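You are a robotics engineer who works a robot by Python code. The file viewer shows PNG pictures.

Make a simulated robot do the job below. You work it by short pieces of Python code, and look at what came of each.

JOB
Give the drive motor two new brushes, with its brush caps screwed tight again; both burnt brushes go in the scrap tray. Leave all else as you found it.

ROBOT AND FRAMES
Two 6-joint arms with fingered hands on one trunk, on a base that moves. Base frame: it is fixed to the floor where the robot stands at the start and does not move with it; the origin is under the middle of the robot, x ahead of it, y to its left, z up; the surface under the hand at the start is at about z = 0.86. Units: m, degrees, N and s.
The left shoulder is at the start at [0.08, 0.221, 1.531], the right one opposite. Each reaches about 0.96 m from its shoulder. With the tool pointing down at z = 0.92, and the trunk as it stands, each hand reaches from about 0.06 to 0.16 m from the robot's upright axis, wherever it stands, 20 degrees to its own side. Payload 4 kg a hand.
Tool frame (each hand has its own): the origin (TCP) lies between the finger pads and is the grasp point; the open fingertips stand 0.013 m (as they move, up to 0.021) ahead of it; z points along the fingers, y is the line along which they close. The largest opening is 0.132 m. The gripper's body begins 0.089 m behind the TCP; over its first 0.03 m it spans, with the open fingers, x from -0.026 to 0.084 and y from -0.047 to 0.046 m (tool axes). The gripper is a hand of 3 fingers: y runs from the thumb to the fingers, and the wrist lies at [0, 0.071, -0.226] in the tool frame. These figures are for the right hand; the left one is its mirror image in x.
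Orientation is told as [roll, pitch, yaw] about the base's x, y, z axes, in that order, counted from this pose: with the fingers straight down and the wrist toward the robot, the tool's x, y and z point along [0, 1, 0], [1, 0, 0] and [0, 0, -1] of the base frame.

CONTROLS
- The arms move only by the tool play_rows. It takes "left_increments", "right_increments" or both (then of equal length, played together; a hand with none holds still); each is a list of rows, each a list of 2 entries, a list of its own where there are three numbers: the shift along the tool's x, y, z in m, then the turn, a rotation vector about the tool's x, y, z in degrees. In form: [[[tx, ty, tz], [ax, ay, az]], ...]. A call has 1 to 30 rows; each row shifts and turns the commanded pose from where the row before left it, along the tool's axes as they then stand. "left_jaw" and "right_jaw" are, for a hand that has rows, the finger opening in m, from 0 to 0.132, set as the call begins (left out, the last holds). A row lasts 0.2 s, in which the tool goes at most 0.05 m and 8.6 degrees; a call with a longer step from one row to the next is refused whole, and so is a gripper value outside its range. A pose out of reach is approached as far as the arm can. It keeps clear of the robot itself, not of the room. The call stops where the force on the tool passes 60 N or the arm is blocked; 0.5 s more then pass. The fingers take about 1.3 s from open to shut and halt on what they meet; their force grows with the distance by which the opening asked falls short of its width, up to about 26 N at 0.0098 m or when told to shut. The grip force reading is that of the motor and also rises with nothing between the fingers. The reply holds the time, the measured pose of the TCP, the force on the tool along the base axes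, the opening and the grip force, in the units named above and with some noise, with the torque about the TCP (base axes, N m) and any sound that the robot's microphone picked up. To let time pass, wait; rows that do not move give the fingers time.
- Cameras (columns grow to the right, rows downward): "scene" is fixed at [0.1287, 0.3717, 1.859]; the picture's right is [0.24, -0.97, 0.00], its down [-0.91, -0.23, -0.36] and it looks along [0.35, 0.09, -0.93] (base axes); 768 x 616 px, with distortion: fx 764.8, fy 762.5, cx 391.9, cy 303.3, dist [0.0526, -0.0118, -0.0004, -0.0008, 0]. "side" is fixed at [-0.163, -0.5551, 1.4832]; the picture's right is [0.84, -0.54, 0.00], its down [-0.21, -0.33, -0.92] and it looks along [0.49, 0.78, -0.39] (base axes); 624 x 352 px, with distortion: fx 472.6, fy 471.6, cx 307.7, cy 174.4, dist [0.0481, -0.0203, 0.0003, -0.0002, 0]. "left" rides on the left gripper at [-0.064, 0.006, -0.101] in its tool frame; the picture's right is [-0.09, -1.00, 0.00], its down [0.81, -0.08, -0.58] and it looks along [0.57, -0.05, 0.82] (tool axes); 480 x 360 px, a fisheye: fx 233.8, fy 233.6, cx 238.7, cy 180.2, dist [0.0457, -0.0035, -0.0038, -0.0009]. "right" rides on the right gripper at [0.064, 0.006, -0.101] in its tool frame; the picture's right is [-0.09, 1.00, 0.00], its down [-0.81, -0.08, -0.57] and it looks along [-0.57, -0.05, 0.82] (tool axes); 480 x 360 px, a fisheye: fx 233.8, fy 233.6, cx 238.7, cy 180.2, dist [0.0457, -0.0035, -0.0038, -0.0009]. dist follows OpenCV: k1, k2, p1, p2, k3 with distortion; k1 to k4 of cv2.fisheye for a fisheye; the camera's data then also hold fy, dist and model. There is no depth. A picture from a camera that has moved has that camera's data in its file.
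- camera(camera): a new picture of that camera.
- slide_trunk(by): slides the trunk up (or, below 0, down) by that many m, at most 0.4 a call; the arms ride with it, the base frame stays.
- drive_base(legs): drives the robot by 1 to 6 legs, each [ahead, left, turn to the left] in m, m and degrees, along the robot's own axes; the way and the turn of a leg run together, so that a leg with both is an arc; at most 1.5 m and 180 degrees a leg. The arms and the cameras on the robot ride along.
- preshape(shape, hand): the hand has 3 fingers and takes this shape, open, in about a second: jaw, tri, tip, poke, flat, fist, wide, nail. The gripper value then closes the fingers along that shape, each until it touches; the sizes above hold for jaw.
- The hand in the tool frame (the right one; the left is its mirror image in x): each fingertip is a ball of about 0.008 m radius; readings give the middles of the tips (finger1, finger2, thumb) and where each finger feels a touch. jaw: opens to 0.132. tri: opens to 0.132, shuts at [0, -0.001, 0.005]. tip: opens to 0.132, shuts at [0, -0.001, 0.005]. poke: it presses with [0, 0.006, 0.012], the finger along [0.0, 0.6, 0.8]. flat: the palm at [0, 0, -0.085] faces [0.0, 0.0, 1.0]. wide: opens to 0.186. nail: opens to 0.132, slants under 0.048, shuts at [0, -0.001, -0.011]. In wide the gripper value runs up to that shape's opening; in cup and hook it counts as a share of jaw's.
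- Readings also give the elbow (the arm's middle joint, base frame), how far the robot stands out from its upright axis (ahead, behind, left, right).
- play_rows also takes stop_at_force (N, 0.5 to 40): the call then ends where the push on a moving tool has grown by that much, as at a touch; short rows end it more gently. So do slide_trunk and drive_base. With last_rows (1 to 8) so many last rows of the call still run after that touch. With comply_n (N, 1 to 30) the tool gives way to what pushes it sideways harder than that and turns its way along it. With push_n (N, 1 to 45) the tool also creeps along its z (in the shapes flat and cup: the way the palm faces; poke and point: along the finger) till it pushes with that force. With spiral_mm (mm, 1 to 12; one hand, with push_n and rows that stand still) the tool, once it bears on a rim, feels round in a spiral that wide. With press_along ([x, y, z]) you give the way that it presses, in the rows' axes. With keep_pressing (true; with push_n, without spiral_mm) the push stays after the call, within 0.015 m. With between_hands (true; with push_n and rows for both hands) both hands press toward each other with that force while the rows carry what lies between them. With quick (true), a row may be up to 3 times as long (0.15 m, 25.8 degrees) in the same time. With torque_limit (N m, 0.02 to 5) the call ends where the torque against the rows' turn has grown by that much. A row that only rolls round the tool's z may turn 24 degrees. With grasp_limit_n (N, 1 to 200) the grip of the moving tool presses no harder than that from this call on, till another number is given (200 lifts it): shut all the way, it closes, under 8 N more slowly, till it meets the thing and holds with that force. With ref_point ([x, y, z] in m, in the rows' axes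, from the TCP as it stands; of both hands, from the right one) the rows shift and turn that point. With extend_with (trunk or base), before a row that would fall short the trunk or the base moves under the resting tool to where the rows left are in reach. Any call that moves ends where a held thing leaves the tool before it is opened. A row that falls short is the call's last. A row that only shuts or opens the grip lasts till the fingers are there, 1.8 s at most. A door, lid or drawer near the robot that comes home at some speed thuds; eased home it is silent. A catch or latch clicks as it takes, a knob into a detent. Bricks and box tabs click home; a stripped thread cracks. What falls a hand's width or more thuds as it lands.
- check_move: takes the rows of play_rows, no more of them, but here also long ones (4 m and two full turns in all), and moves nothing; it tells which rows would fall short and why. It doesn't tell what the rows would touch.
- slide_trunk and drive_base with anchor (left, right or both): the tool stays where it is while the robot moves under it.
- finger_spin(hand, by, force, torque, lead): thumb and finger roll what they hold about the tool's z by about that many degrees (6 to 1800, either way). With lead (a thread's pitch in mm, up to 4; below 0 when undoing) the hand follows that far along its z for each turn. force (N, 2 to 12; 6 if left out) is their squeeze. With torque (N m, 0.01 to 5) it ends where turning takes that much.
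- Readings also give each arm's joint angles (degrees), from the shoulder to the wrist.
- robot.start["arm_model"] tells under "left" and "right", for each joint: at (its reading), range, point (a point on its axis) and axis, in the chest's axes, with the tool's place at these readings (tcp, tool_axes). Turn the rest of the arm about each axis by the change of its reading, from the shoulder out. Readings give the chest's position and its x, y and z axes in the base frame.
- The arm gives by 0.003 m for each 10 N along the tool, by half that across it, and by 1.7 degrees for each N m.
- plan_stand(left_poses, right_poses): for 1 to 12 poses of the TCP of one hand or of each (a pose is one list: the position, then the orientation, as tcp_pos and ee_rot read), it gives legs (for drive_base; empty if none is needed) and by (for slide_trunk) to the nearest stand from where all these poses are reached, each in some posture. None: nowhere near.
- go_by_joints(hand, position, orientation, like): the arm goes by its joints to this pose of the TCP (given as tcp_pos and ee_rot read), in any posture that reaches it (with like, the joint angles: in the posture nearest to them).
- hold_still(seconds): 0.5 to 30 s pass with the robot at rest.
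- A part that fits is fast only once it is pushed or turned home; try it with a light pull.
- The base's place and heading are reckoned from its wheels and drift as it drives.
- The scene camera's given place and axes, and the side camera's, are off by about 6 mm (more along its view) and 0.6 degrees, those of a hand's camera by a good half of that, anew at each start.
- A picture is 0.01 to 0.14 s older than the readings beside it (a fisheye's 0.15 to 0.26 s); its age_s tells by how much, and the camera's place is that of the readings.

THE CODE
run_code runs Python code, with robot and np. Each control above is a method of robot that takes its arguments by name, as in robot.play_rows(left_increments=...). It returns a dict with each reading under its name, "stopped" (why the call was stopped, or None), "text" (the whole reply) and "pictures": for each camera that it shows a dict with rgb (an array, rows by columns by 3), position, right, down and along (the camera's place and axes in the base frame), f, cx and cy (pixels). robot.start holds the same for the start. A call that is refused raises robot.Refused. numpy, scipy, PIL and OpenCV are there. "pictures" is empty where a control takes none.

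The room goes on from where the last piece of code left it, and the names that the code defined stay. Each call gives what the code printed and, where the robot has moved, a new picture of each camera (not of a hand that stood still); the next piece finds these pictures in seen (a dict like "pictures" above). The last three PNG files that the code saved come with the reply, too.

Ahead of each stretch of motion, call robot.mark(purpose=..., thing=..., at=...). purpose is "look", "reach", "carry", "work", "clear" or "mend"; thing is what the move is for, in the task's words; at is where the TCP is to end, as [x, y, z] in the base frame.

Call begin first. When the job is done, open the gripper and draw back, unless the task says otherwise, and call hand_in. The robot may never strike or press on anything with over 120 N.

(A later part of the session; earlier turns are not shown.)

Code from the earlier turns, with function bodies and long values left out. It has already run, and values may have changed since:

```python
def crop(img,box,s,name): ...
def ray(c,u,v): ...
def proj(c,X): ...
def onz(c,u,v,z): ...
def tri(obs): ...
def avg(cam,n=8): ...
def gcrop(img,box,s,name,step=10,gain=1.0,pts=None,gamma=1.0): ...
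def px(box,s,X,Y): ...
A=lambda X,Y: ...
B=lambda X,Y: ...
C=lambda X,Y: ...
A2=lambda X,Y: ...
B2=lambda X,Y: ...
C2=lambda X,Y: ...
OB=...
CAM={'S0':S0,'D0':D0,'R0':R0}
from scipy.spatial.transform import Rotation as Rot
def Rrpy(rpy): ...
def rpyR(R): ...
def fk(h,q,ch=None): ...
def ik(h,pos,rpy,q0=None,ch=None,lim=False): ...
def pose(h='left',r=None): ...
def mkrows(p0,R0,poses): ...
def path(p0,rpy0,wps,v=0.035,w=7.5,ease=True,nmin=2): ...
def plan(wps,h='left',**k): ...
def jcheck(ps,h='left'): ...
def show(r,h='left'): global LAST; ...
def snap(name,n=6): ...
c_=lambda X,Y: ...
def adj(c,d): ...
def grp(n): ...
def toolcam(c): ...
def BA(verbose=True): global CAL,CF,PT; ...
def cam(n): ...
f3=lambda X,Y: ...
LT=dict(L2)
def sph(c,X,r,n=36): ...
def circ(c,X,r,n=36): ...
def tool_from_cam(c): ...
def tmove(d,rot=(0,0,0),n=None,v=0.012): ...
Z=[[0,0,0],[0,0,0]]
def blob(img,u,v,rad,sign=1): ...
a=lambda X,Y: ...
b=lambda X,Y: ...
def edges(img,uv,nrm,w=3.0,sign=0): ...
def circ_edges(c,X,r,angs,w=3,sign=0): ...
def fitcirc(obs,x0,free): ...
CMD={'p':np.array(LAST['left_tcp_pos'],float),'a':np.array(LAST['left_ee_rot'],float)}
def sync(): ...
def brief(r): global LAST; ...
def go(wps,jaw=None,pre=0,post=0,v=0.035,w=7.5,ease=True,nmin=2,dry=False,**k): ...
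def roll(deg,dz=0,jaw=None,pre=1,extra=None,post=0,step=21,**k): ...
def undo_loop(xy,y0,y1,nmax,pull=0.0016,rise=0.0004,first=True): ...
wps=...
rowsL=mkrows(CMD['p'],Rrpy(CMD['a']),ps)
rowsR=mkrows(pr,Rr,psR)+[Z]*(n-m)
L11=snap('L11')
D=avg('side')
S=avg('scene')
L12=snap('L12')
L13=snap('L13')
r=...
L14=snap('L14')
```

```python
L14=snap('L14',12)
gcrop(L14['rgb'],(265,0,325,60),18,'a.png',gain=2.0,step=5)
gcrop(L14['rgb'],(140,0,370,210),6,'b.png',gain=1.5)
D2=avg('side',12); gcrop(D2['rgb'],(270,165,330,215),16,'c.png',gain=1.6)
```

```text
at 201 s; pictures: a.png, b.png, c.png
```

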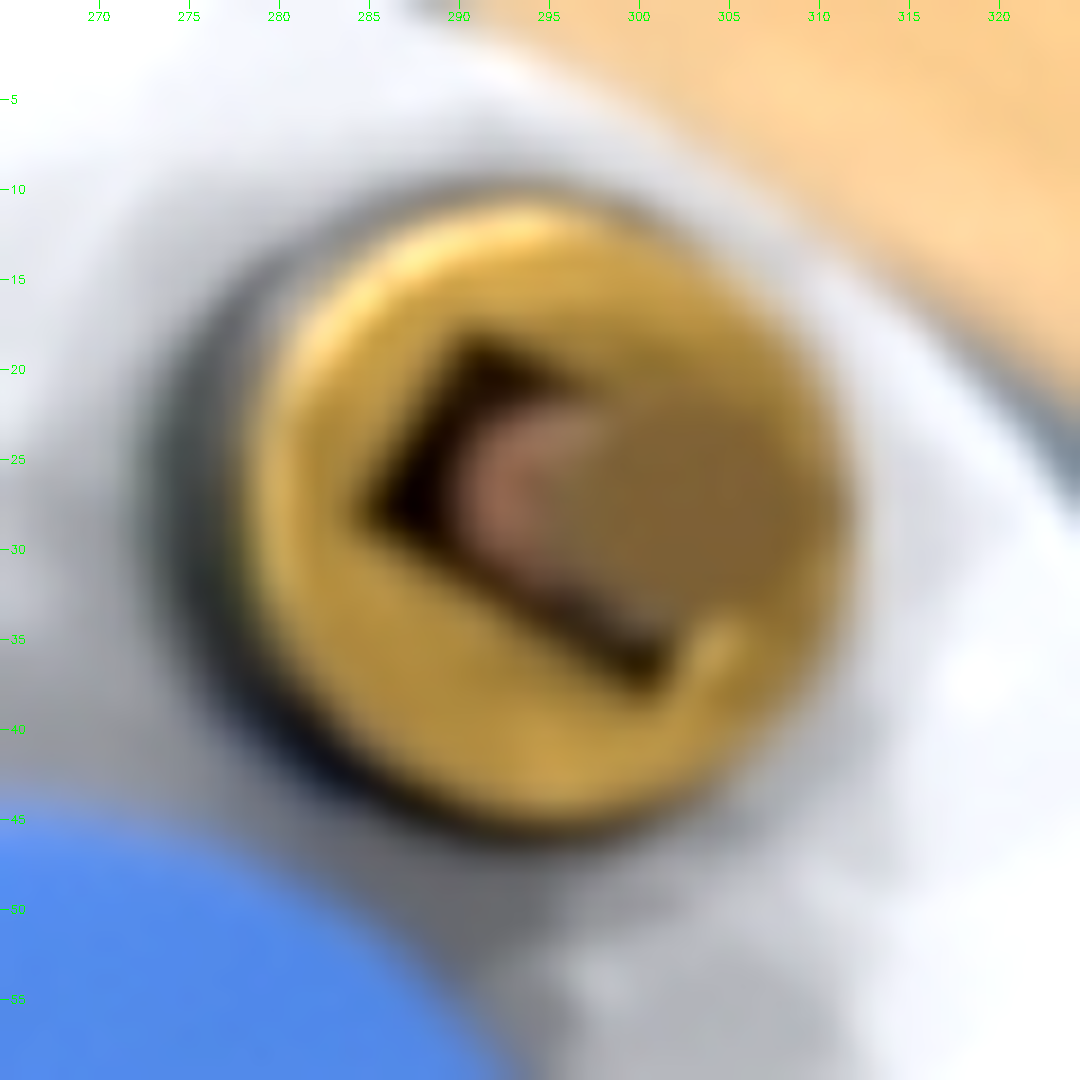

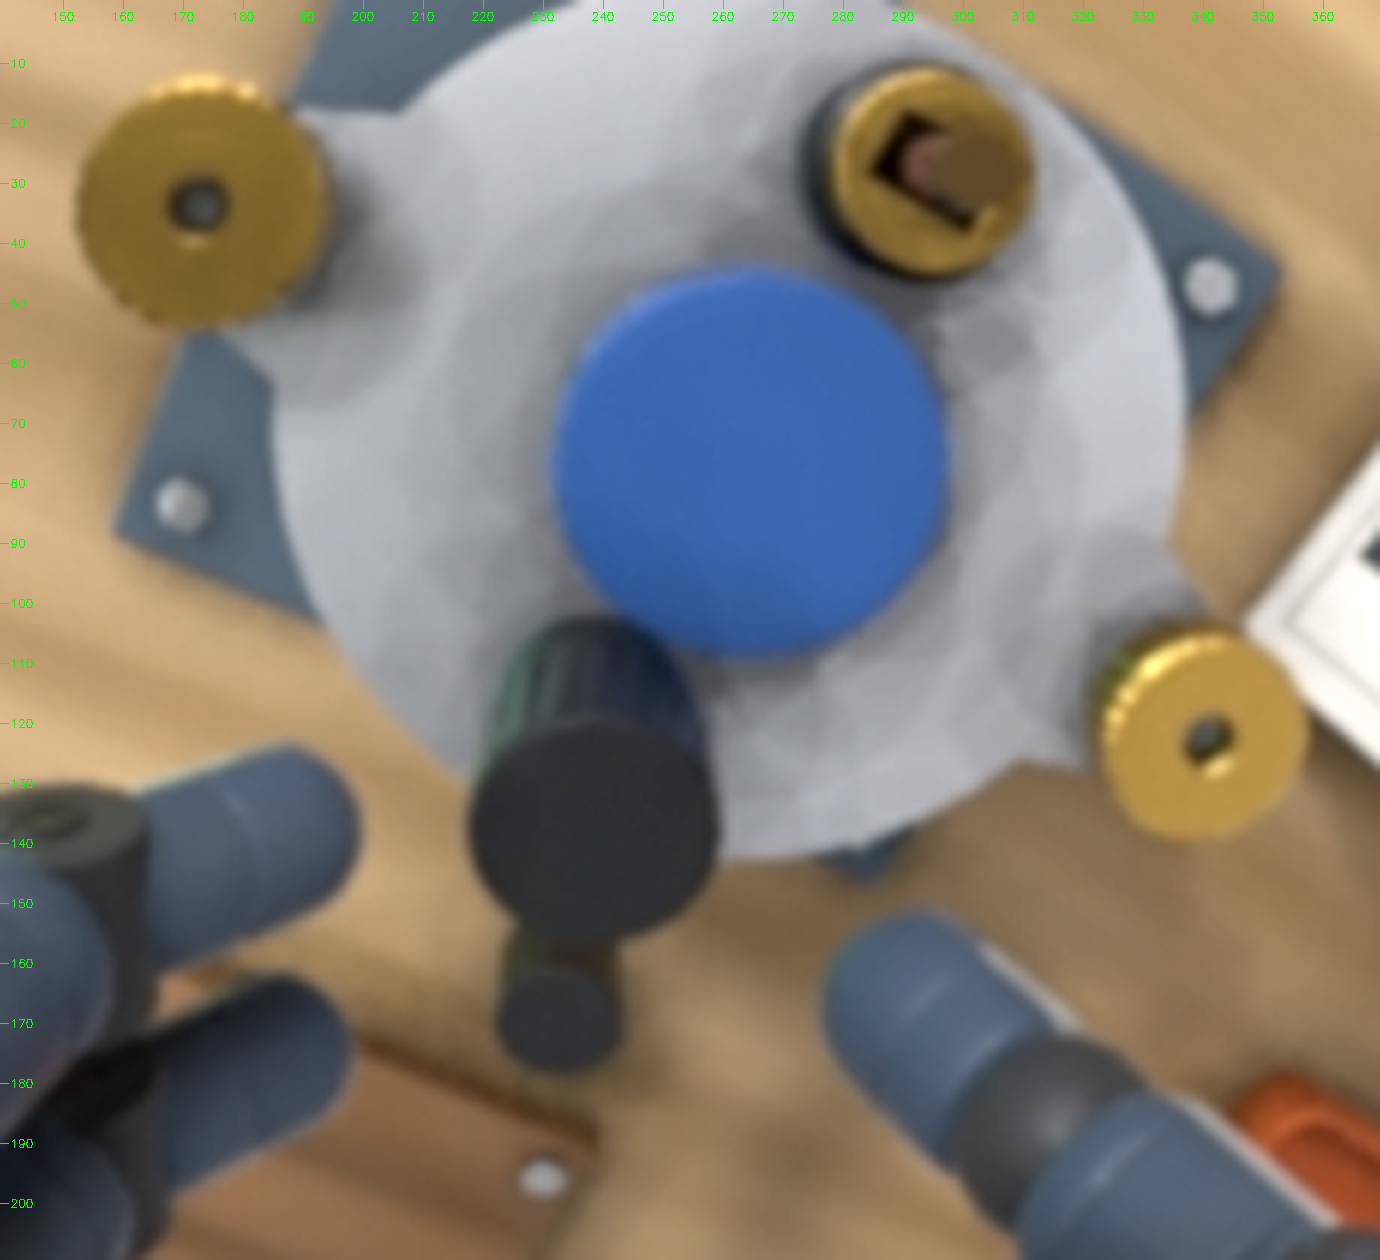

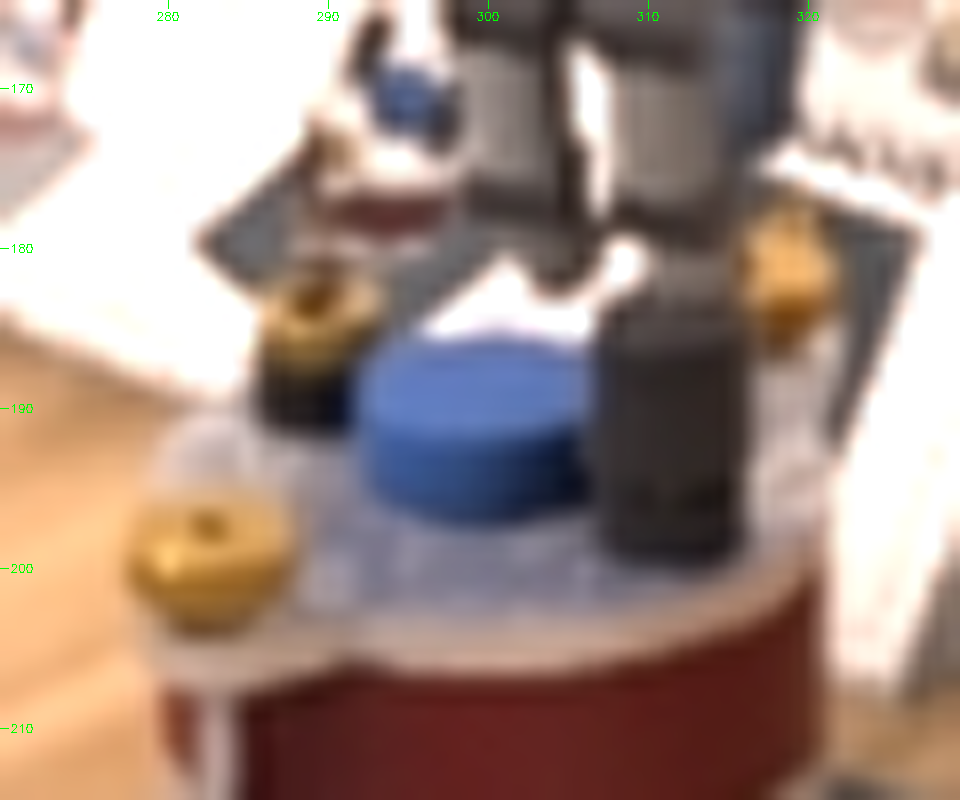

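```python
a=lambda X,Y:px((265,0),18,X,Y); b=lambda X,Y:px((140,0),6,X,Y); s_=lambda X,Y:px((350,300),12,X,Y); d_=lambda X,Y:px((270,165),16,X,Y)
for k,v in dict(nutN=b(199,209),nutF=b(1210,745),mNR=b(184,508),mFL=b(1210,286),bFL=b(542,1179),capR=b(593,833),blue=b(751,466)).items(): OB[k]['L14']=v
OB['hL']={'L14':a(553,512),'S0':s_(378,512),'D0':d_(318,298)}
OB['oL']={'L14':a(682,510),'S0':s_(379,456)}
BA()
for n in ['L14']:
    p,R=tool_from_cam(cam(n)); print(n,p,rpyR(R),'read',CAM[n]['r']['left_tcp_pos'],CAM[n]['r']['left_ee_rot'])
    print('capR in tool',R.T@(PT['capR']-p))
c=cam('L14'); zh=PT['hL'][2]
q=np.array([onz(c,*a(*p),zh) for p in [(466,322),(350,522),(655,705)]]); print(q)
e1=q[0]-q[1]; e2=q[2]-q[1]; print(np.linalg.norm(e1),np.degrees(np.arctan2(e1[1],e1[0])),np.linalg.norm(e2),np.degrees(np.arctan2(e2[1],e2[0])),(q[0]+q[2])/2)
for u,v in [('nutN','nutF'),('mNL','mFL'),('mNR','mFR'),('bNL','bFL'),('capR','capL'),('br2','br1'),('bNR','bNL')]:
    e=PT[v]-PT[u]; print(u,v,np.degrees(np.arctan2(e[1],e[0])),np.linalg.norm(e))
print('neck dia',np.linalg.norm(onz(c,*a(248,505),zh)-onz(c,*a(858,520),zh)),np.linalg.norm(onz(c,*a(540,195),zh)-onz(c,*a(560,828),zh)))
zo=PT['oL'][2]; print('disc',np.linalg.norm(onz(c,*a(682,390),zo)-onz(c,*a(682,630),zo)))
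```

```text
S0 {'nutN': [-0.1, -0.5]}
D0 {}
L1 {}
L14 {}
L2 {}
L3 {}
L6 {}
R0 {}
cost 24.534171811341267
S [ 0.0025 -0.0009 -0.0032 -0.0068  0.006   0.0037] +- [0.0025 0.0025 0.0038 0.0026 0.0026 0.0022]
D [-0.0026  0.0006  0.0032 -0.0003 -0.0056 -0.0013] +- [0.0032 0.003  0.0057 0.0025 0.0026 0.0025]
R [ 0.0003 -0.0005  0.0048  0.0002  0.0004  0.0016] +- [0.0018 0.0016 0.0018 0.0031 0.0036 0.0031]
L [ 0.0005  0.001  -0.0007 -0.0002  0.0006 -0.0026] +- [0.0004 0.0003 0.0005 0.0021 0.0022 0.002 ]
nutF [0.4793 0.4297 0.9678] +- [0.001  0.0007 0.0011]
nutN [0.3515 0.3894 0.9676] +- [0.0006 0.0007 0.0011]
capL [0.4042 0.4458 0.9904] +- [0.0008 0.0007 0.0011]
capR [0.4268 0.3727 0.9907] +- [0.0008 0.0008 0.0011]
blue [0.4144 0.4096 0.9694] +- [0.0008 0.0007 0.0015]
mNL [0.3276 0.4472 0.8705] +- [0.0007 0.0007 0.0015]
mNR [0.3647 0.3287 0.8705] +- [0.0008 0.0009 0.0015]
mFR [0.5025 0.372  0.8705] +- [0.0012 0.0009 0.0015]
bNL [0.3753 0.2189 0.8736] +- [0.0009 0.0013 0.0015]
bFL [0.5181 0.2638 0.8737] +- [0.0012 0.0012 0.0015]
bNR [ 0.4478 -0.0099  0.8737] +- [0.0013 0.0023 0.0015]
bFR [0.5912 0.0361 0.8737] +- [0.0017 0.0021 0.0015]
br1 [0.4118 0.1884 0.9204] +- [0.0009 0.0014 0.0013]
br2 [0.4297 0.1311 0.9202] +- [0.001  0.0016 0.0013]
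mFL [0.4649 0.4905 0.8704] +- [0.001  0.0008 0.0015]
sH [0.2737 0.5745 0.9029] +- [0.0008 0.0011 0.0015]
sB [0.3117 0.5552 0.8697] +- [0.0008 0.001  0.0017]
hL [0.4033 0.4454 0.9731] +- [0.0008 0.0007 0.0015]
oL [0.4035 0.4454 0.9902] +- [0.0009 0.0008 0.0028]
L14 [0.4274 0.3715 1.0235] [   0.1092    0.1823 -140.8412] read [0.4268, 0.3724, 1.0215] [0.0, 0.2, -140.9]
capR in tool [-0.0014 -0.0002  0.0327]
[[0.3965 0.4477 0.9731]
 [0.399  0.4399 0.9731]
 [0.4107 0.4436 0.9731]]
0.008129871602991215 107.97862605709766 0.012262251432147235 17.63983449503868 [0.4036 0.4457 0.9731]
nutN nutF 17.472059726207494 0.13398387139643578
mNL mFL 17.517560941473576 0.14393192005009367
mNR mFR 17.453107875606314 0.14443949070061105
bNL bFL 17.451950043270646 0.14967038472479816
capR capL 107.14639490464957 0.07648877763632159
br2 br1 107.3882541684412 0.06005046701931231
bNR bNL 107.57209191543801 0.24004422027199807
neck dia 0.021200480711273884 0.02218873681891929
disc 0.007495686239259324
at 201 s; pictures: none, as the robot has not moved
```

```python
XR=[0.4265,0.3733]
r=go([([*XR,0.9872],[0,0,-141])],jaw=0.036,v=0.012)
L15=snap('L15')
robot.mark(purpose='work',thing='right brush cap',at=[*XR,0.992])
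r=brief(robot.play_rows(left_increments=[Z,Z,Z],left_jaw=0.0,grasp_limit_n=16))
turned=0
for k in range(5):
    r=brief(robot.play_rows(left_increments=[[[0,0,0],[0,0,-2.5]]]*6,torque_limit=0.05))
    if not r['stopped']: break
print(r['text'].split('right_tcp')[0])
L16=snap('L16')
gcrop(L15['rgb'],(150,90,330,230),6,'a.png',gain=1.6,pts=circ(adj(LT,CAL['L']),[0,0,-0.003],0.013))
gcrop(L16['rgb'],(150,90,330,230),6,'b.png',gain=1.6,pts=circ(adj(LT,CAL['L']),[0,0,-0.003],0.013))
```

```text
202.9 stop: None p [0.4239, 0.3728, 0.9875] [0.0, 0.2, -140.9] F [-0.2, 0.5, -0.3] M [0.04, 0.0, 0.01] open 0.0354 gf 0.1 {}
204.5 stop: None p [0.4247, 0.3735, 0.9877] [0.0, 0.2, -140.9] F [0.3, 0.7, -0.9] M [0.0, 0.04, 0.0] open 0.0184 gf 11.2 {'left_mean force': [-0.01, 0.18, 0.07], 'left_touch': [[-0.0072, 0.0109, 0.0053], [0.0088, 0.0098, 0.0052], [0.0001, -0.0136, 0.0039]]}
205.5 stop: stopped in row 3 (left hand): the torque grew by the amount asked; the commanded pose is now the measured one p [0.4249, 0.3734, 0.9876] [0.0, -0.1, -137.7] F [-1.2, 0.7, 0.4] M [-0.02, 0.03, -0.08] open 0.0191 gf 14.9 {'left_touch': [[-0.0076, 0.0096, 0.0049], [0.0084, 0.0098, 0.0049], [-0.0002, -0.0139, 0.0029]], 'stopped in row 3 (left hand)': 'the torque grew by the amount asked; the commanded pose is now the measured one'}
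206.6 stop: stopped in row 4 (left hand): the torque grew by the amount asked; the commanded pose is now the measured one p [0.4251, 0.3731, 0.9874] [0.0, -0.1, -133.7] F [-0.8, 0.4, -0.8] M [-0.04, 0.06, -0.08] open 0.0192 gf 15.5 {'left_touch': [[-0.009, 0.0098, 0.0047], [0.0076, 0.0102, 0.0044], [-0.001, -0.0142, 0.003]], 'stopped in row 4 (left hand)': 'the torque grew by the amount asked; the commanded pose is now the measured one'}
207.7 stop: stopped in row 4 (left hand): the torque grew by the amount asked; the commanded pose is now the measured one p [0.4249, 0.3729, 0.9868] [0.1, -0.2, -130.4] F [-1.3, 0.2, -0.3] M [-0.02, 0.03, -0.06] open 0.0196 gf 16.2 {'left_touch': [[-0.009, 0.009, 0.0052], [0.0084, 0.0096, 0.0051], [-0.0002, -0.0136, 0.0029]], 'stopped in row 4 (left hand)': 'the torque grew by the amount asked; the commanded pose is now the measured one'}
208.7 stop: stopped in row 3 (left hand): the torque grew by the amount asked; the commanded pose is now the measured one p [0.4251, 0.3729, 0.9867] [0.0, -0.4, -127.9] F [-0.5, -0.5, 0.7] M [0.01, 0.04, -0.06] open 0.0197 gf 15.6 {'left_touch': [[-0.0097, 0.0094, 0.005], [0.0086, 0.0098, 0.0054], [-0.0008, -0.0141, 0.0025]], 'stopped in row 3 (left hand)': 'the torque grew by the amount asked; the commanded pose is now the measured one'}
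209.7 stop: stopped in row 3 (left hand): the torque grew by the amount asked; the commanded pose is now the measured one p [0.4253, 0.3729, 0.9867] [-0.1, -0.6, -125.2] F [-0.1, -1.2, -0.2] M [-0.02, 0.03, -0.08] open 0.0197 gf 16.0 {'left_touch': [[-0.0096, 0.0102, 0.0052], [0.0064, 0.0095, 0.0057], [-0.0005, -0.0144, 0.0025]], 'stopped in row 3 (left hand)': 'the torque grew by the amount asked; the commanded pose is now the measured one'}
clock: 209.7
left_tcp_pos: [0.4253, 0.3729, 0.9867]
left_ee_rot: [-0.1, -0.6, -125.2]
left_force: [-0.1, -1.2, -0.2]
left_moment: [-0.02, 0.03, -0.08]
left_opening: 0.0197
left_grasp_force: 16.0
left_shape: tip
left_fingertips: [[-0.0119, 0.0142, 0.005], [0.0115, 0.0138, 0.0053], [-0.0003, -0.0195, 0.003]]
left_touch: [[-0.0096, 0.0102, 0.0052], [0.0064, 0.0095, 0.0057], [-0.0005, -0.0144, 0.0025]]
left_joint angles: [17.5, -8.9, 0.0, 115.4, -23.6, -74.5, -142.8]
left_elbow: [0.0615, 0.2139, 1.1542]
at 210 s; pictures: scene, left, side, a.png, b.png
```

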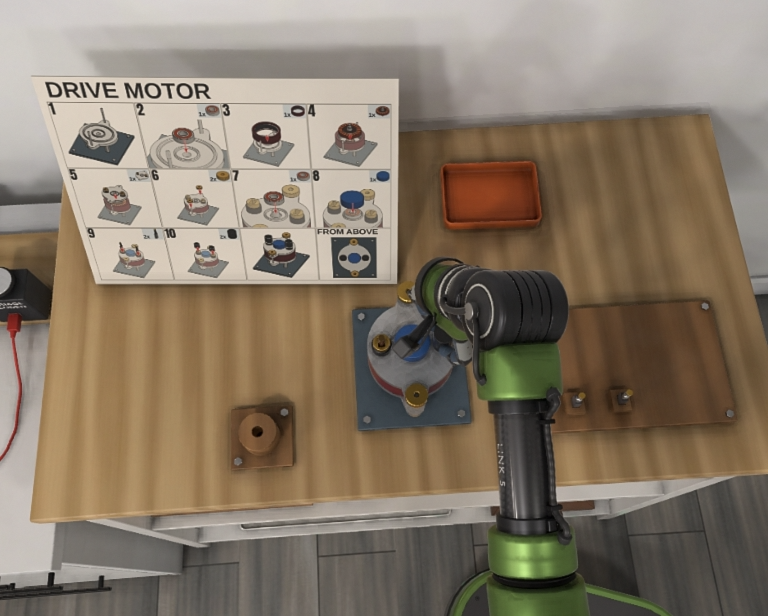

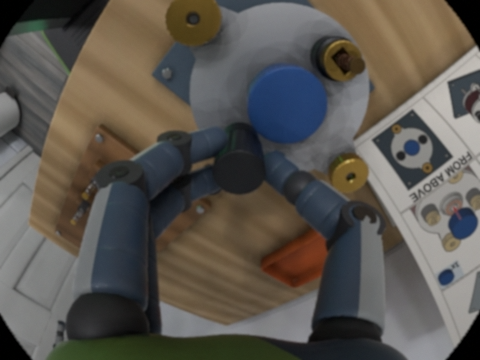

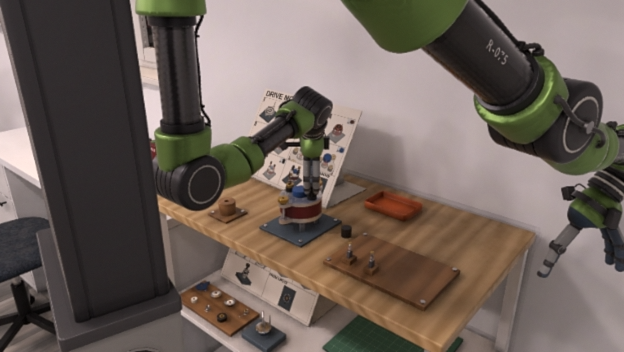

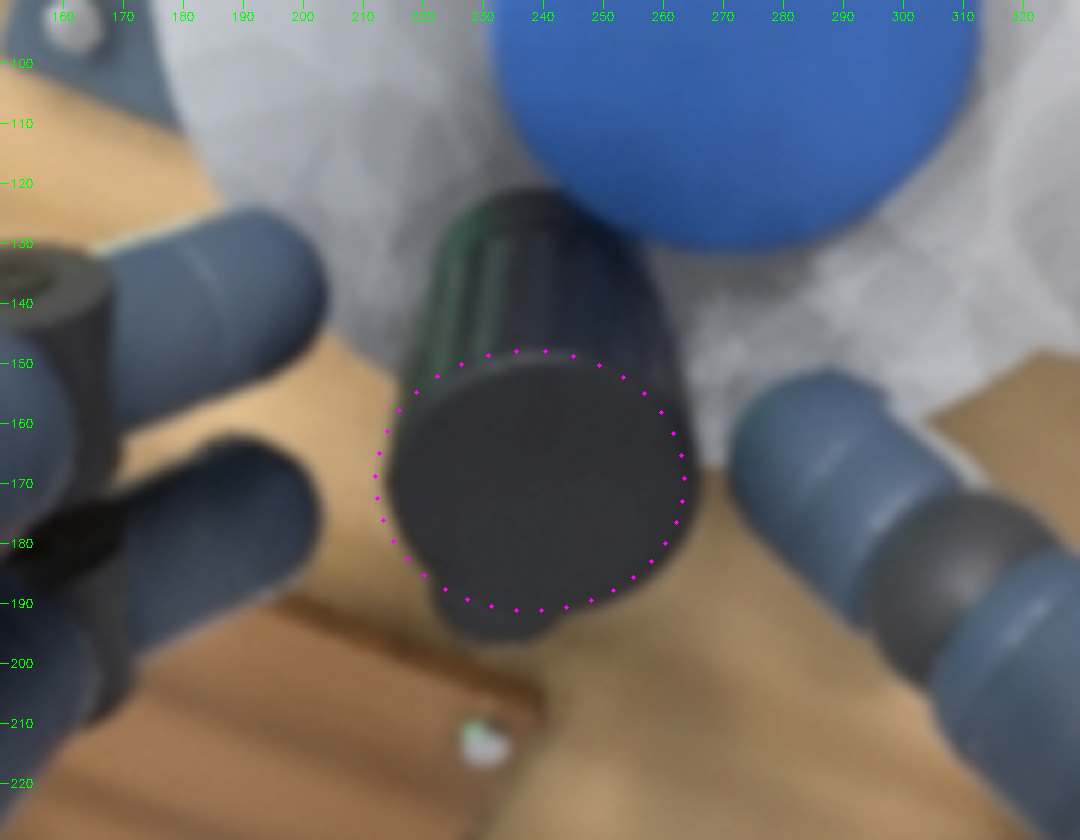

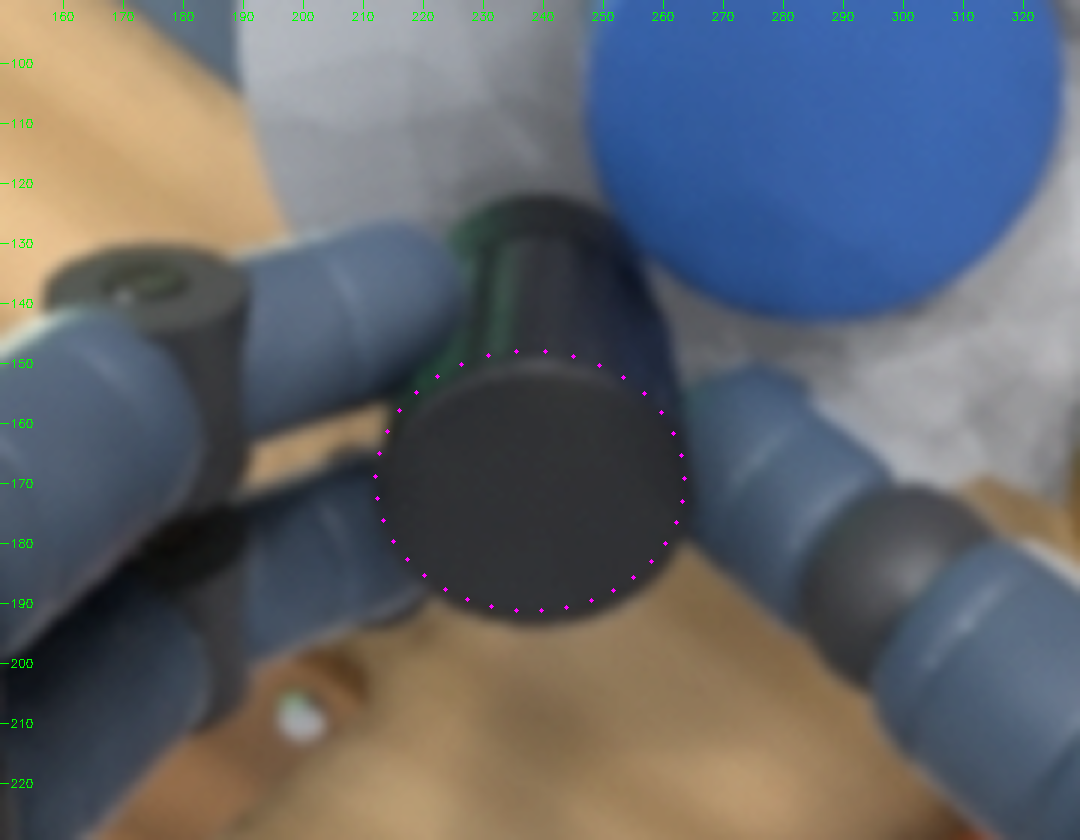

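```python
sync()
r=roll(-65,dz=-0.0005,pre=0,post=2,step=13)
L17=snap('L17')
XR=[0.4255,0.3733]
def rewind(xy,z,y0,jaw=0.034):
    d=np.r_[xy,z]-CMD['p']; R=Rrpy(CMD['a']); deg=CMD['a'][2]-y0; n=int(np.ceil(abs(deg)/22))
    fix=np.degrees(Rot.from_matrix(R.T@Rrpy([0,0,CMD['a'][2]])).as_rotvec())
    rows=[Z,[(R.T@d).tolist(),fix.tolist()]]+[[[0,0,0],[0,0,deg/n]]]*n
    r=brief(robot.play_rows(left_increments=rows,left_jaw=jaw))
    if r['stopped']: sync(); raise RuntimeError('stopped')
    CMD['p']=np.r_[xy,z]; CMD['a']=np.array([0,0,y0],float); return r
for i in range(3):
    rewind(XR,max(CMD['p'][2],0.9875),-143)
    r=roll(-83,dz=-0.00035,jaw=0.0,post=2,grasp_limit_n=12)
    if r['stopped']: break
L18=snap('L18')
gcrop(L17['rgb'],(150,90,330,230),6,'a.png',gain=1.6,pts=circ(adj(LT,CAL['L']),[0,0,-0.003],0.013))
gcrop(L18['rgb'],(150,90,330,230),6,'b.png',gain=1.6,pts=circ(adj(LT,CAL['L']),[0,0,-0.003],0.013))
D=avg('side'); gcrop(D['rgb'],(270,160,330,210),16,'c.png',gain=2.0)
```

```text
211.6 stop: None p [0.4269, 0.3739, 0.9878] [-0.4, -0.4, -60.3] F [2.1, 0.5, 1.1] M [-0.01, 0.0, -0.02] open 0.0194 gf 16.0 {'left_mean force': [1.12, 0.34, 1.41], 'left_touch': [[-0.0087, 0.0095, 0.0042], [0.008, 0.0093, 0.0047], [0.0004, -0.0141, 0.0036]]}
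214.8 stop: None p [0.4249, 0.3744, 0.9872] [-0.1, -0.3, -143.0] F [0.4, 0.3, 0.3] M [0.0, -0.01, -0.05] open 0.0345 gf 0.0 {}
217.3 stop: None p [0.4249, 0.3739, 0.9872] [-0.1, 0.6, -60.2] F [-1.2, -0.4, -0.6] M [-0.05, 0.01, -0.04] open 0.019 gf 12.6 {'left_mean force': [-1.73, -1.08, 0.3], 'left_touch': [[-0.0069, 0.0112, 0.0046], [0.0084, 0.0105, 0.0048], [-0.0003, -0.013, 0.0044]]}
219.9 stop: None p [0.4256, 0.3726, 0.9877] [-0.6, -0.1, -142.9] F [-0.6, -1.2, -0.2] M [0.02, 0.0, 0.01] open 0.0339 gf 0.1 {}
222.5 stop: None p [0.4256, 0.3726, 0.9877] [-0.5, 0.6, -59.9] F [3.6, -0.2, 0.7] M [-0.02, 0.0, -0.04] open 0.0198 gf 12.5 {'left_mean force': [1.99, 0.02, -0.1], 'left_touch': [[-0.008, 0.0107, 0.0048], [0.0091, 0.0101, 0.0054], [0.0008, -0.0134, 0.0032]]}
225.2 stop: None p [0.4261, 0.3727, 0.9878] [-0.6, 0.0, -142.8] F [0.4, -0.6, 0.4] M [-0.02, 0.05, 0.0] open 0.0343 gf 0.1 {}
227.9 stop: None p [0.4254, 0.3725, 0.9881] [-0.1, 0.5, -60.0] F [0.8, -0.2, 0.0] M [-0.05, -0.01, -0.05] open 0.0206 gf 11.8 {'left_mean force': [-0.05, -0.67, -0.15], 'left_touch': [[-0.0081, 0.0103, 0.0045], [0.0079, 0.0097, 0.0046], [0.0008, -0.0135, 0.003]]}
at 228 s; pictures: scene, left, side, a.png, b.png, c.png
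```

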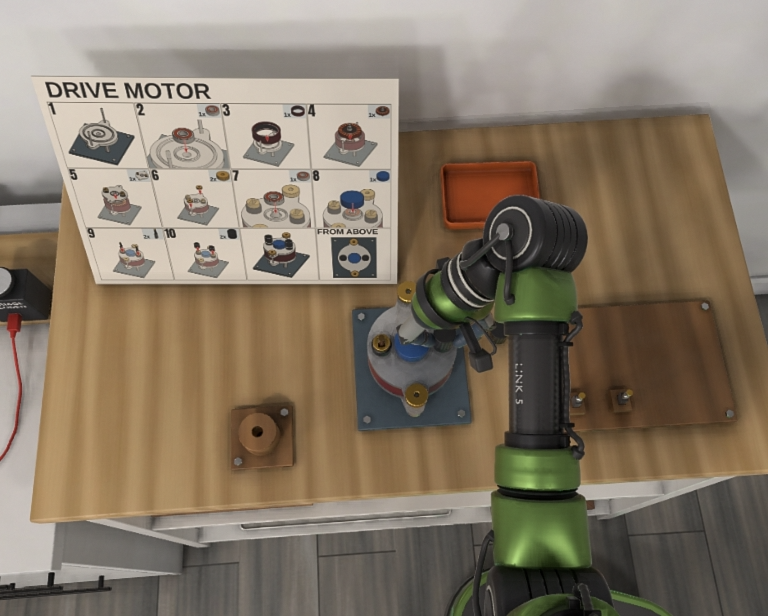

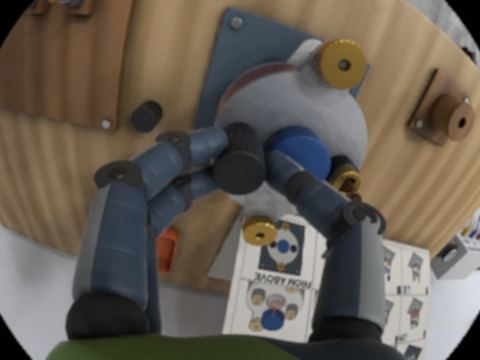

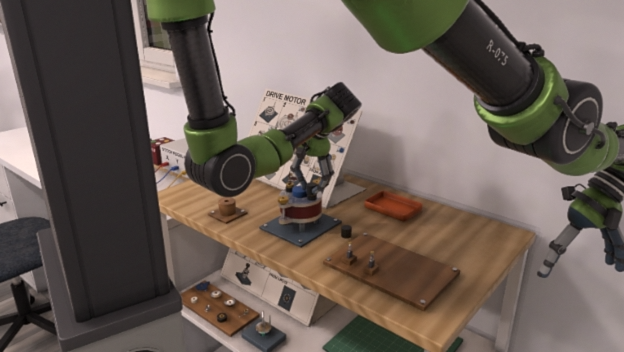

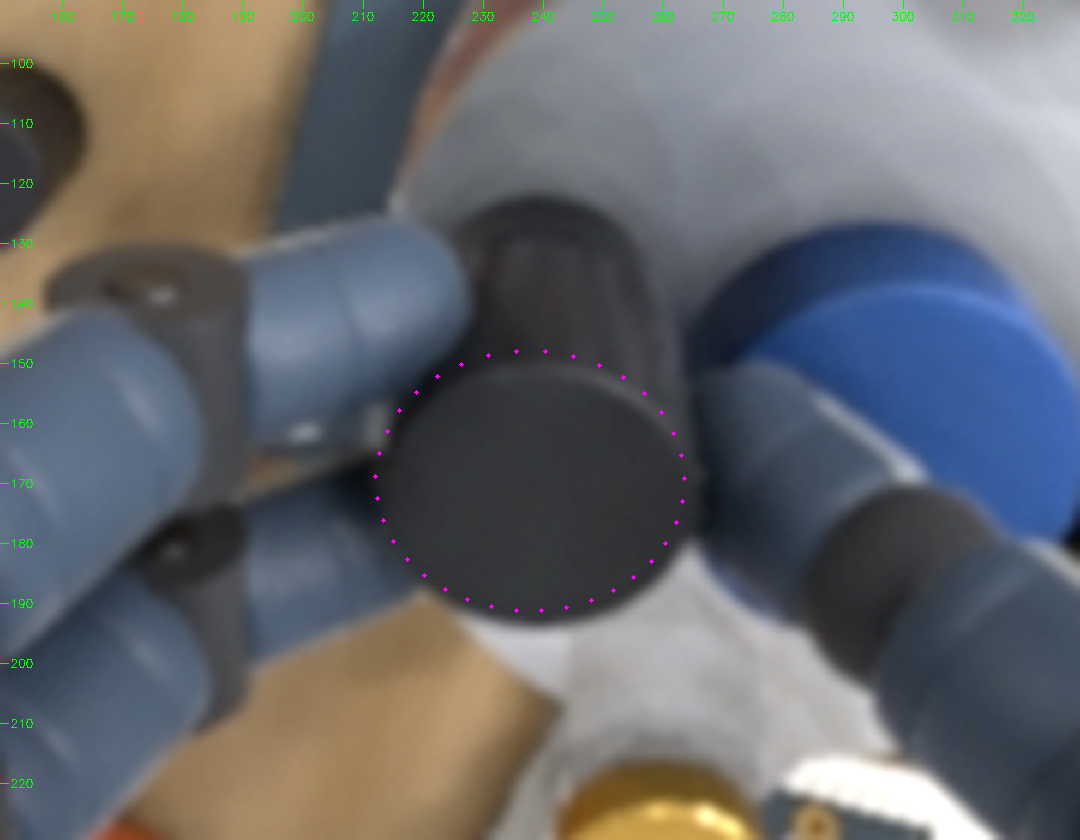

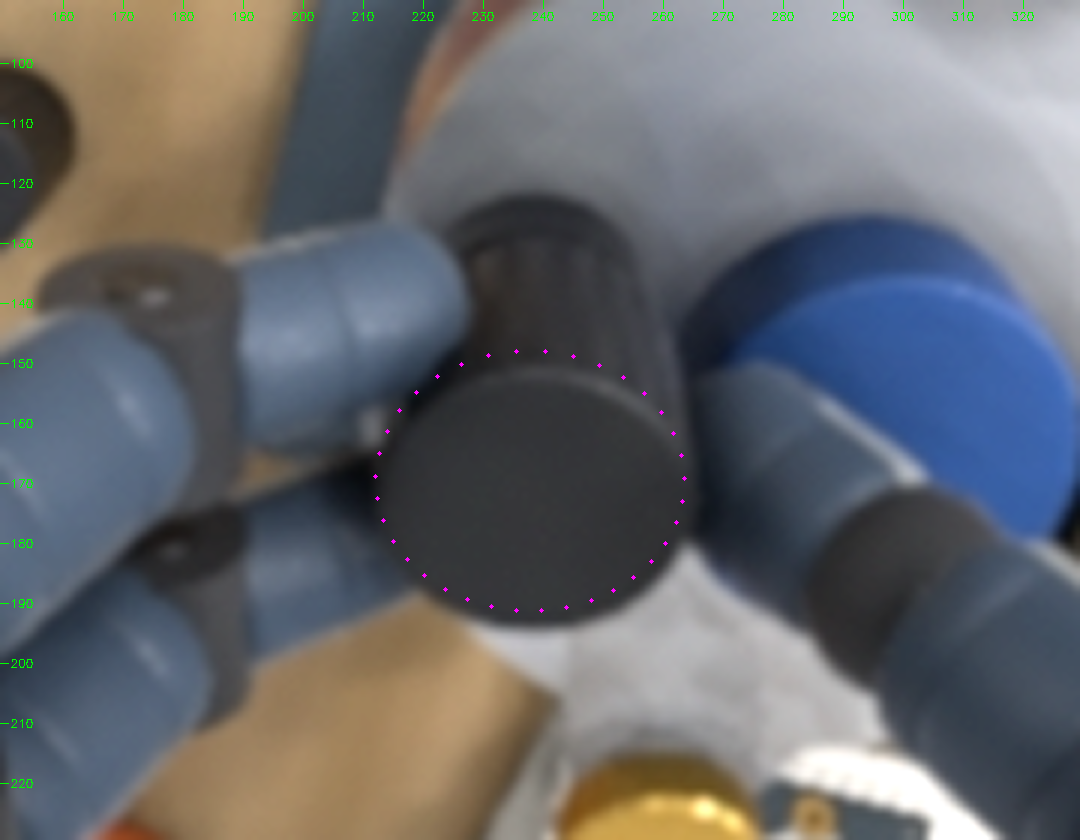

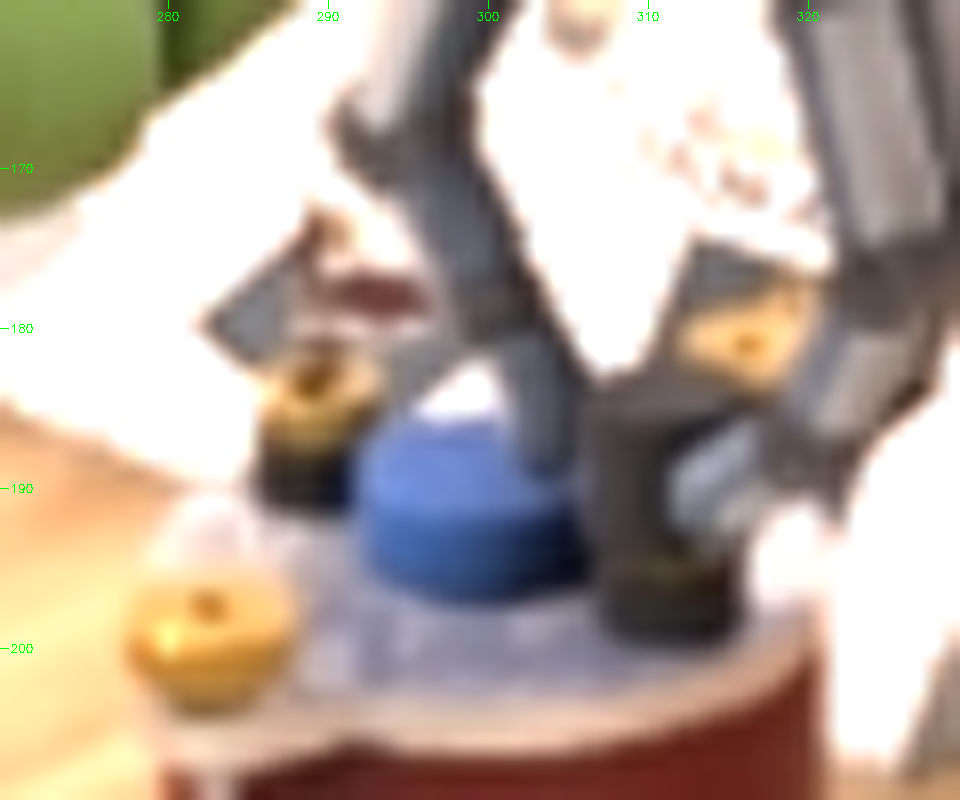

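```python
tot=330
for i in range(12):
    pull=0.0016 if tot>=600 else 0
    rewind(XR,CMD['p'][2]-(lastpull if i else 0),-143)
    r=roll(-83,dz=-0.00033,jaw=0.0,post=3 if pull else 0,extra=-pull if pull else None,grasp_limit_n=10); tot+=83; lastpull=pull
    if r['stopped']: break
    if pull and r['left_mean force'][2]>-0.8: print('free?',tot); break
L19=snap('L19')
gcrop(L19['rgb'],(150,90,330,230),6,'b.png',gain=1.6,pts=circ(adj(LT,CAL['L']),[0,0,-0.003],0.013))
D=avg('side'); gcrop(D['rgb'],(270,160,330,210),16,'c.png',gain=2.0); print(CMD)
```

```text
230.5 stop: None p [0.4252, 0.3728, 0.9893] [-0.4, -0.1, -143.0] F [0.5, 0.6, 0.6] M [0.03, -0.01, -0.01] open 0.0361 gf 0.1 {}
232.7 stop: None p [0.4253, 0.3701, 0.9876] [-0.2, 0.4, -60.0] F [1.8, -2.0, 1.0] M [-0.08, -0.02, 0.02] open 0.0205 gf 10.2 {'left_touch': [[-0.0079, 0.0081, 0.0051], [0.0088, 0.0092, 0.0043], [-0.0013, -0.015, 0.0029]]}
235.3 stop: None p [0.4256, 0.3706, 0.9903] [-0.6, -0.1, -143.1] F [-0.4, -0.1, 0.1] M [0.0, 0.01, 0.0] open 0.0349 gf 0.0 {}
237.5 stop: None p [0.4267, 0.3728, 0.9886] [0.0, 0.7, -59.7] F [4.5, 1.2, 0.1] M [-0.07, -0.03, 0.0] open 0.018 gf 10.2 {'left_touch': [[-0.009, 0.0099, 0.0055], [0.0063, 0.0102, 0.0057], [0.0001, -0.0142, 0.0044]]}
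240.5 stop: None p [0.4251, 0.3737, 0.9897] [-0.6, -0.1, -143.1] F [0.1, 0.7, 0.3] M [0.0, 0.02, -0.02] open 0.0336 gf 0.1 {}
242.9 stop: None p [0.4246, 0.3738, 0.9895] [-0.4, 0.5, -59.8] F [0.4, 0.0, 0.5] M [-0.02, 0.02, -0.03] open 0.0178 gf 10.3 {'left_touch': [[-0.0073, 0.0116, 0.0053], [0.0092, 0.0113, 0.0057], [-0.0001, -0.0126, 0.0037]]}
245.5 stop: None p [0.426, 0.3725, 0.9914] [-0.5, -0.3, -143.1] F [-0.5, 0.0, 0.1] M [-0.02, -0.01, 0.0] open 0.0333 gf 0.2 {}
247.7 stop: None p [0.4263, 0.3728, 0.991] [-0.3, 0.4, -60.1] F [0.6, 1.3, 0.0] M [-0.04, -0.05, 0.03] open 0.0191 gf 9.9 {'left_touch': [[-0.0076, 0.0115, 0.0053], [0.0074, 0.0091, 0.0041], [0.0014, -0.0145, 0.0044]]}
250.3 stop: None p [0.426, 0.372, 0.9915] [-0.5, -0.1, -143.1] F [-0.5, -0.3, -0.1] M [0.02, 0.0, -0.02] open 0.0342 gf 0.1 {}
252.8 stop: None p [0.4265, 0.372, 0.9914] [-0.1, 0.3, -59.9] F [2.7, 0.1, -1.9] M [-0.03, -0.04, -0.01] open 0.0204 gf 10.1 {'left_mean force': [3.33, -0.74, -2.78], 'left_touch': [[-0.0078, 0.0084, 0.0047], [0.0086, 0.0083, 0.0041], [0.0002, -0.0152, 0.0024]]}
255.8 stop: None p [0.425, 0.3739, 0.9921] [-0.4, -0.1, -142.9] F [-0.1, 0.5, -0.2] M [-0.02, -0.01, 0.01] open 0.0343 gf 0.0 {}
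258.2 stop: None p [0.4245, 0.3734, 0.9922] [-0.6, 0.4, -60.0] F [0.0, -0.4, -5.1] M [-0.04, -0.03, -0.04] open 0.0194 gf 10.0 {'left_mean force': [0.02, -0.42, -4.75], 'left_touch': [[-0.0068, 0.01, 0.005], [0.0093, 0.0102, 0.0045], [0.0003, -0.014, 0.0035]]}
261.3 stop: None p [0.4248, 0.3731, 0.991] [-0.5, 0.0, -143.2] F [-0.7, 0.6, -0.1] M [-0.01, 0.02, 0.01] open 0.0344 gf 0.1 {}
264.0 stop: None p [0.4255, 0.3747, 0.9929] [-0.5, 0.4, -60.0] F [0.9, -1.4, -4.8] M [0.01, -0.04, -0.04] open 0.0197 gf 9.8 {'left_mean force': [0.26, -1.06, -5.01], 'left_touch': [[-0.0073, 0.0107, 0.0052], [0.0078, 0.0111, 0.0047], [0.0006, -0.0132, 0.0028]]}
267.0 stop: None p [0.426, 0.3742, 0.9933] [-0.5, -0.3, -143.0] F [0.0, 0.5, -0.5] M [0.01, -0.03, -0.01] open 0.0342 gf 0.1 {}
269.5 stop: None p [0.4244, 0.3724, 0.9942] [-0.1, 0.4, -60.0] F [-0.6, -0.1, 0.0] M [-0.03, 0.03, -0.01] open 0.0188 gf 7.0 {'left_mean force': [-0.11, -0.49, 0.17], 'left_touch': [[-0.007, 0.0103, 0.0052], [0.008, 0.0094, 0.0047], [0.0015, -0.0155, 0.0046]]}
free? 994
{'p': array([0.4255, 0.3733, 0.9928]), 'a': array([  0.,   0., -60.])}
at 270 s; pictures: scene, left, side, b.png, c.png
```

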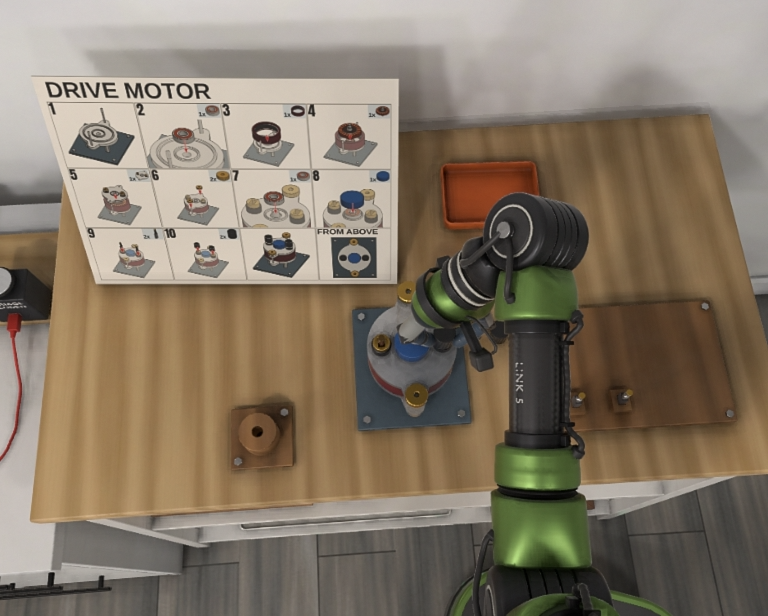

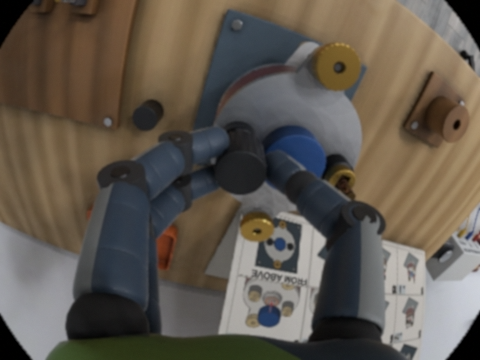

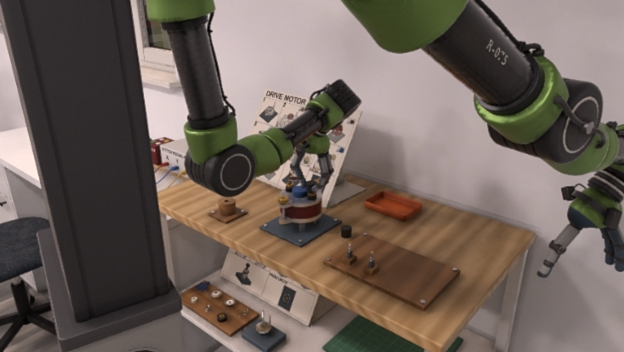

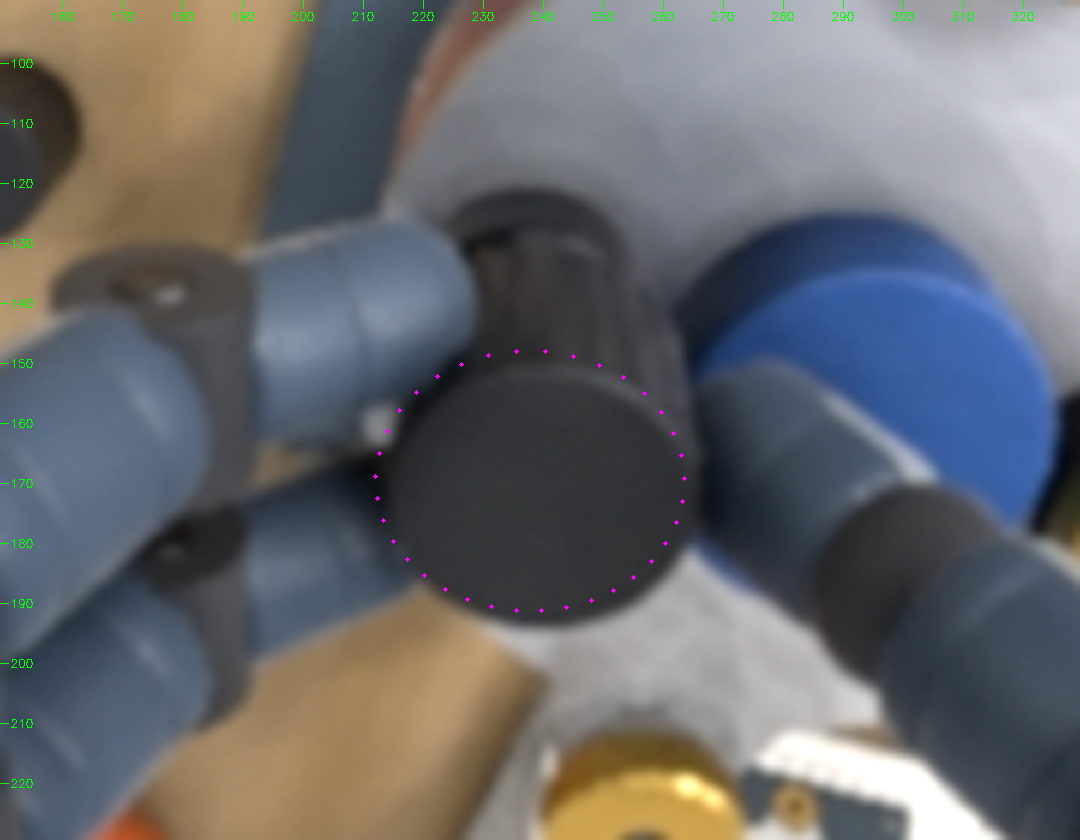

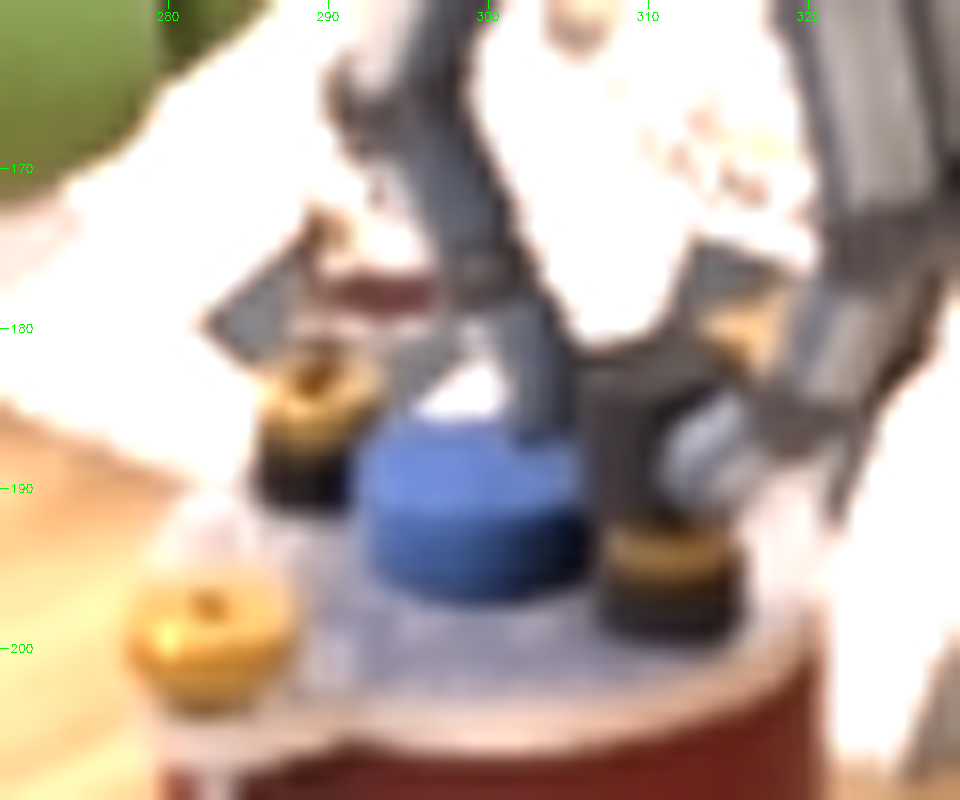

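```python
lt=adj(LT,CAL['L'])
def onx(u,v,x=0.):
    o,d=ray(lt,u,v); return o+d*(x-o[0])/d[0]
for uv in [(381,222),(384,260),(384,310),(360,200),(325,245),(290,203),(310,170),(312,320)]: print('thumb',uv,onx(*uv))
for uv in [(91,175),(80,240),(72,295),(150,140),(113,171),(169,137),(141,197),(185,160),(145,290)]: print('f1',uv,onx(*uv,-0.012))
```

```text
thumb (381, 222) [ 0.     -0.0662 -0.0356]
thumb (384, 260) [ 0.     -0.0568 -0.057 ]
thumb (384, 310) [ 0.     -0.0475 -0.0774]
thumb (360, 200) [ 0.     -0.0613 -0.0201]
thumb (325, 245) [ 0.     -0.033  -0.0489]
thumb (290, 203) [ 0.     -0.0231 -0.0255]
thumb (310, 170) [ 0.     -0.0401  0.0041]
thumb (312, 320) [ 0.     -0.0216 -0.0778]
f1 (91, 175) [-0.012   0.0606 -0.0328]
f1 (80, 240) [-0.012   0.0472 -0.0651]
f1 (72, 295) [-0.012   0.0412 -0.0823]
f1 (150, 140) [-0.012   0.0455  0.0008]
f1 (113, 171) [-0.012   0.0521 -0.0288]
f1 (169, 137) [-0.012   0.0367  0.0055]
f1 (141, 197) [-0.012   0.0345 -0.043 ]
f1 (185, 160) [-0.012   0.0239 -0.0163]
f1 (145, 290) [-0.012   0.023  -0.0768]
at 270 s; pictures: none, as the robot has not moved
```

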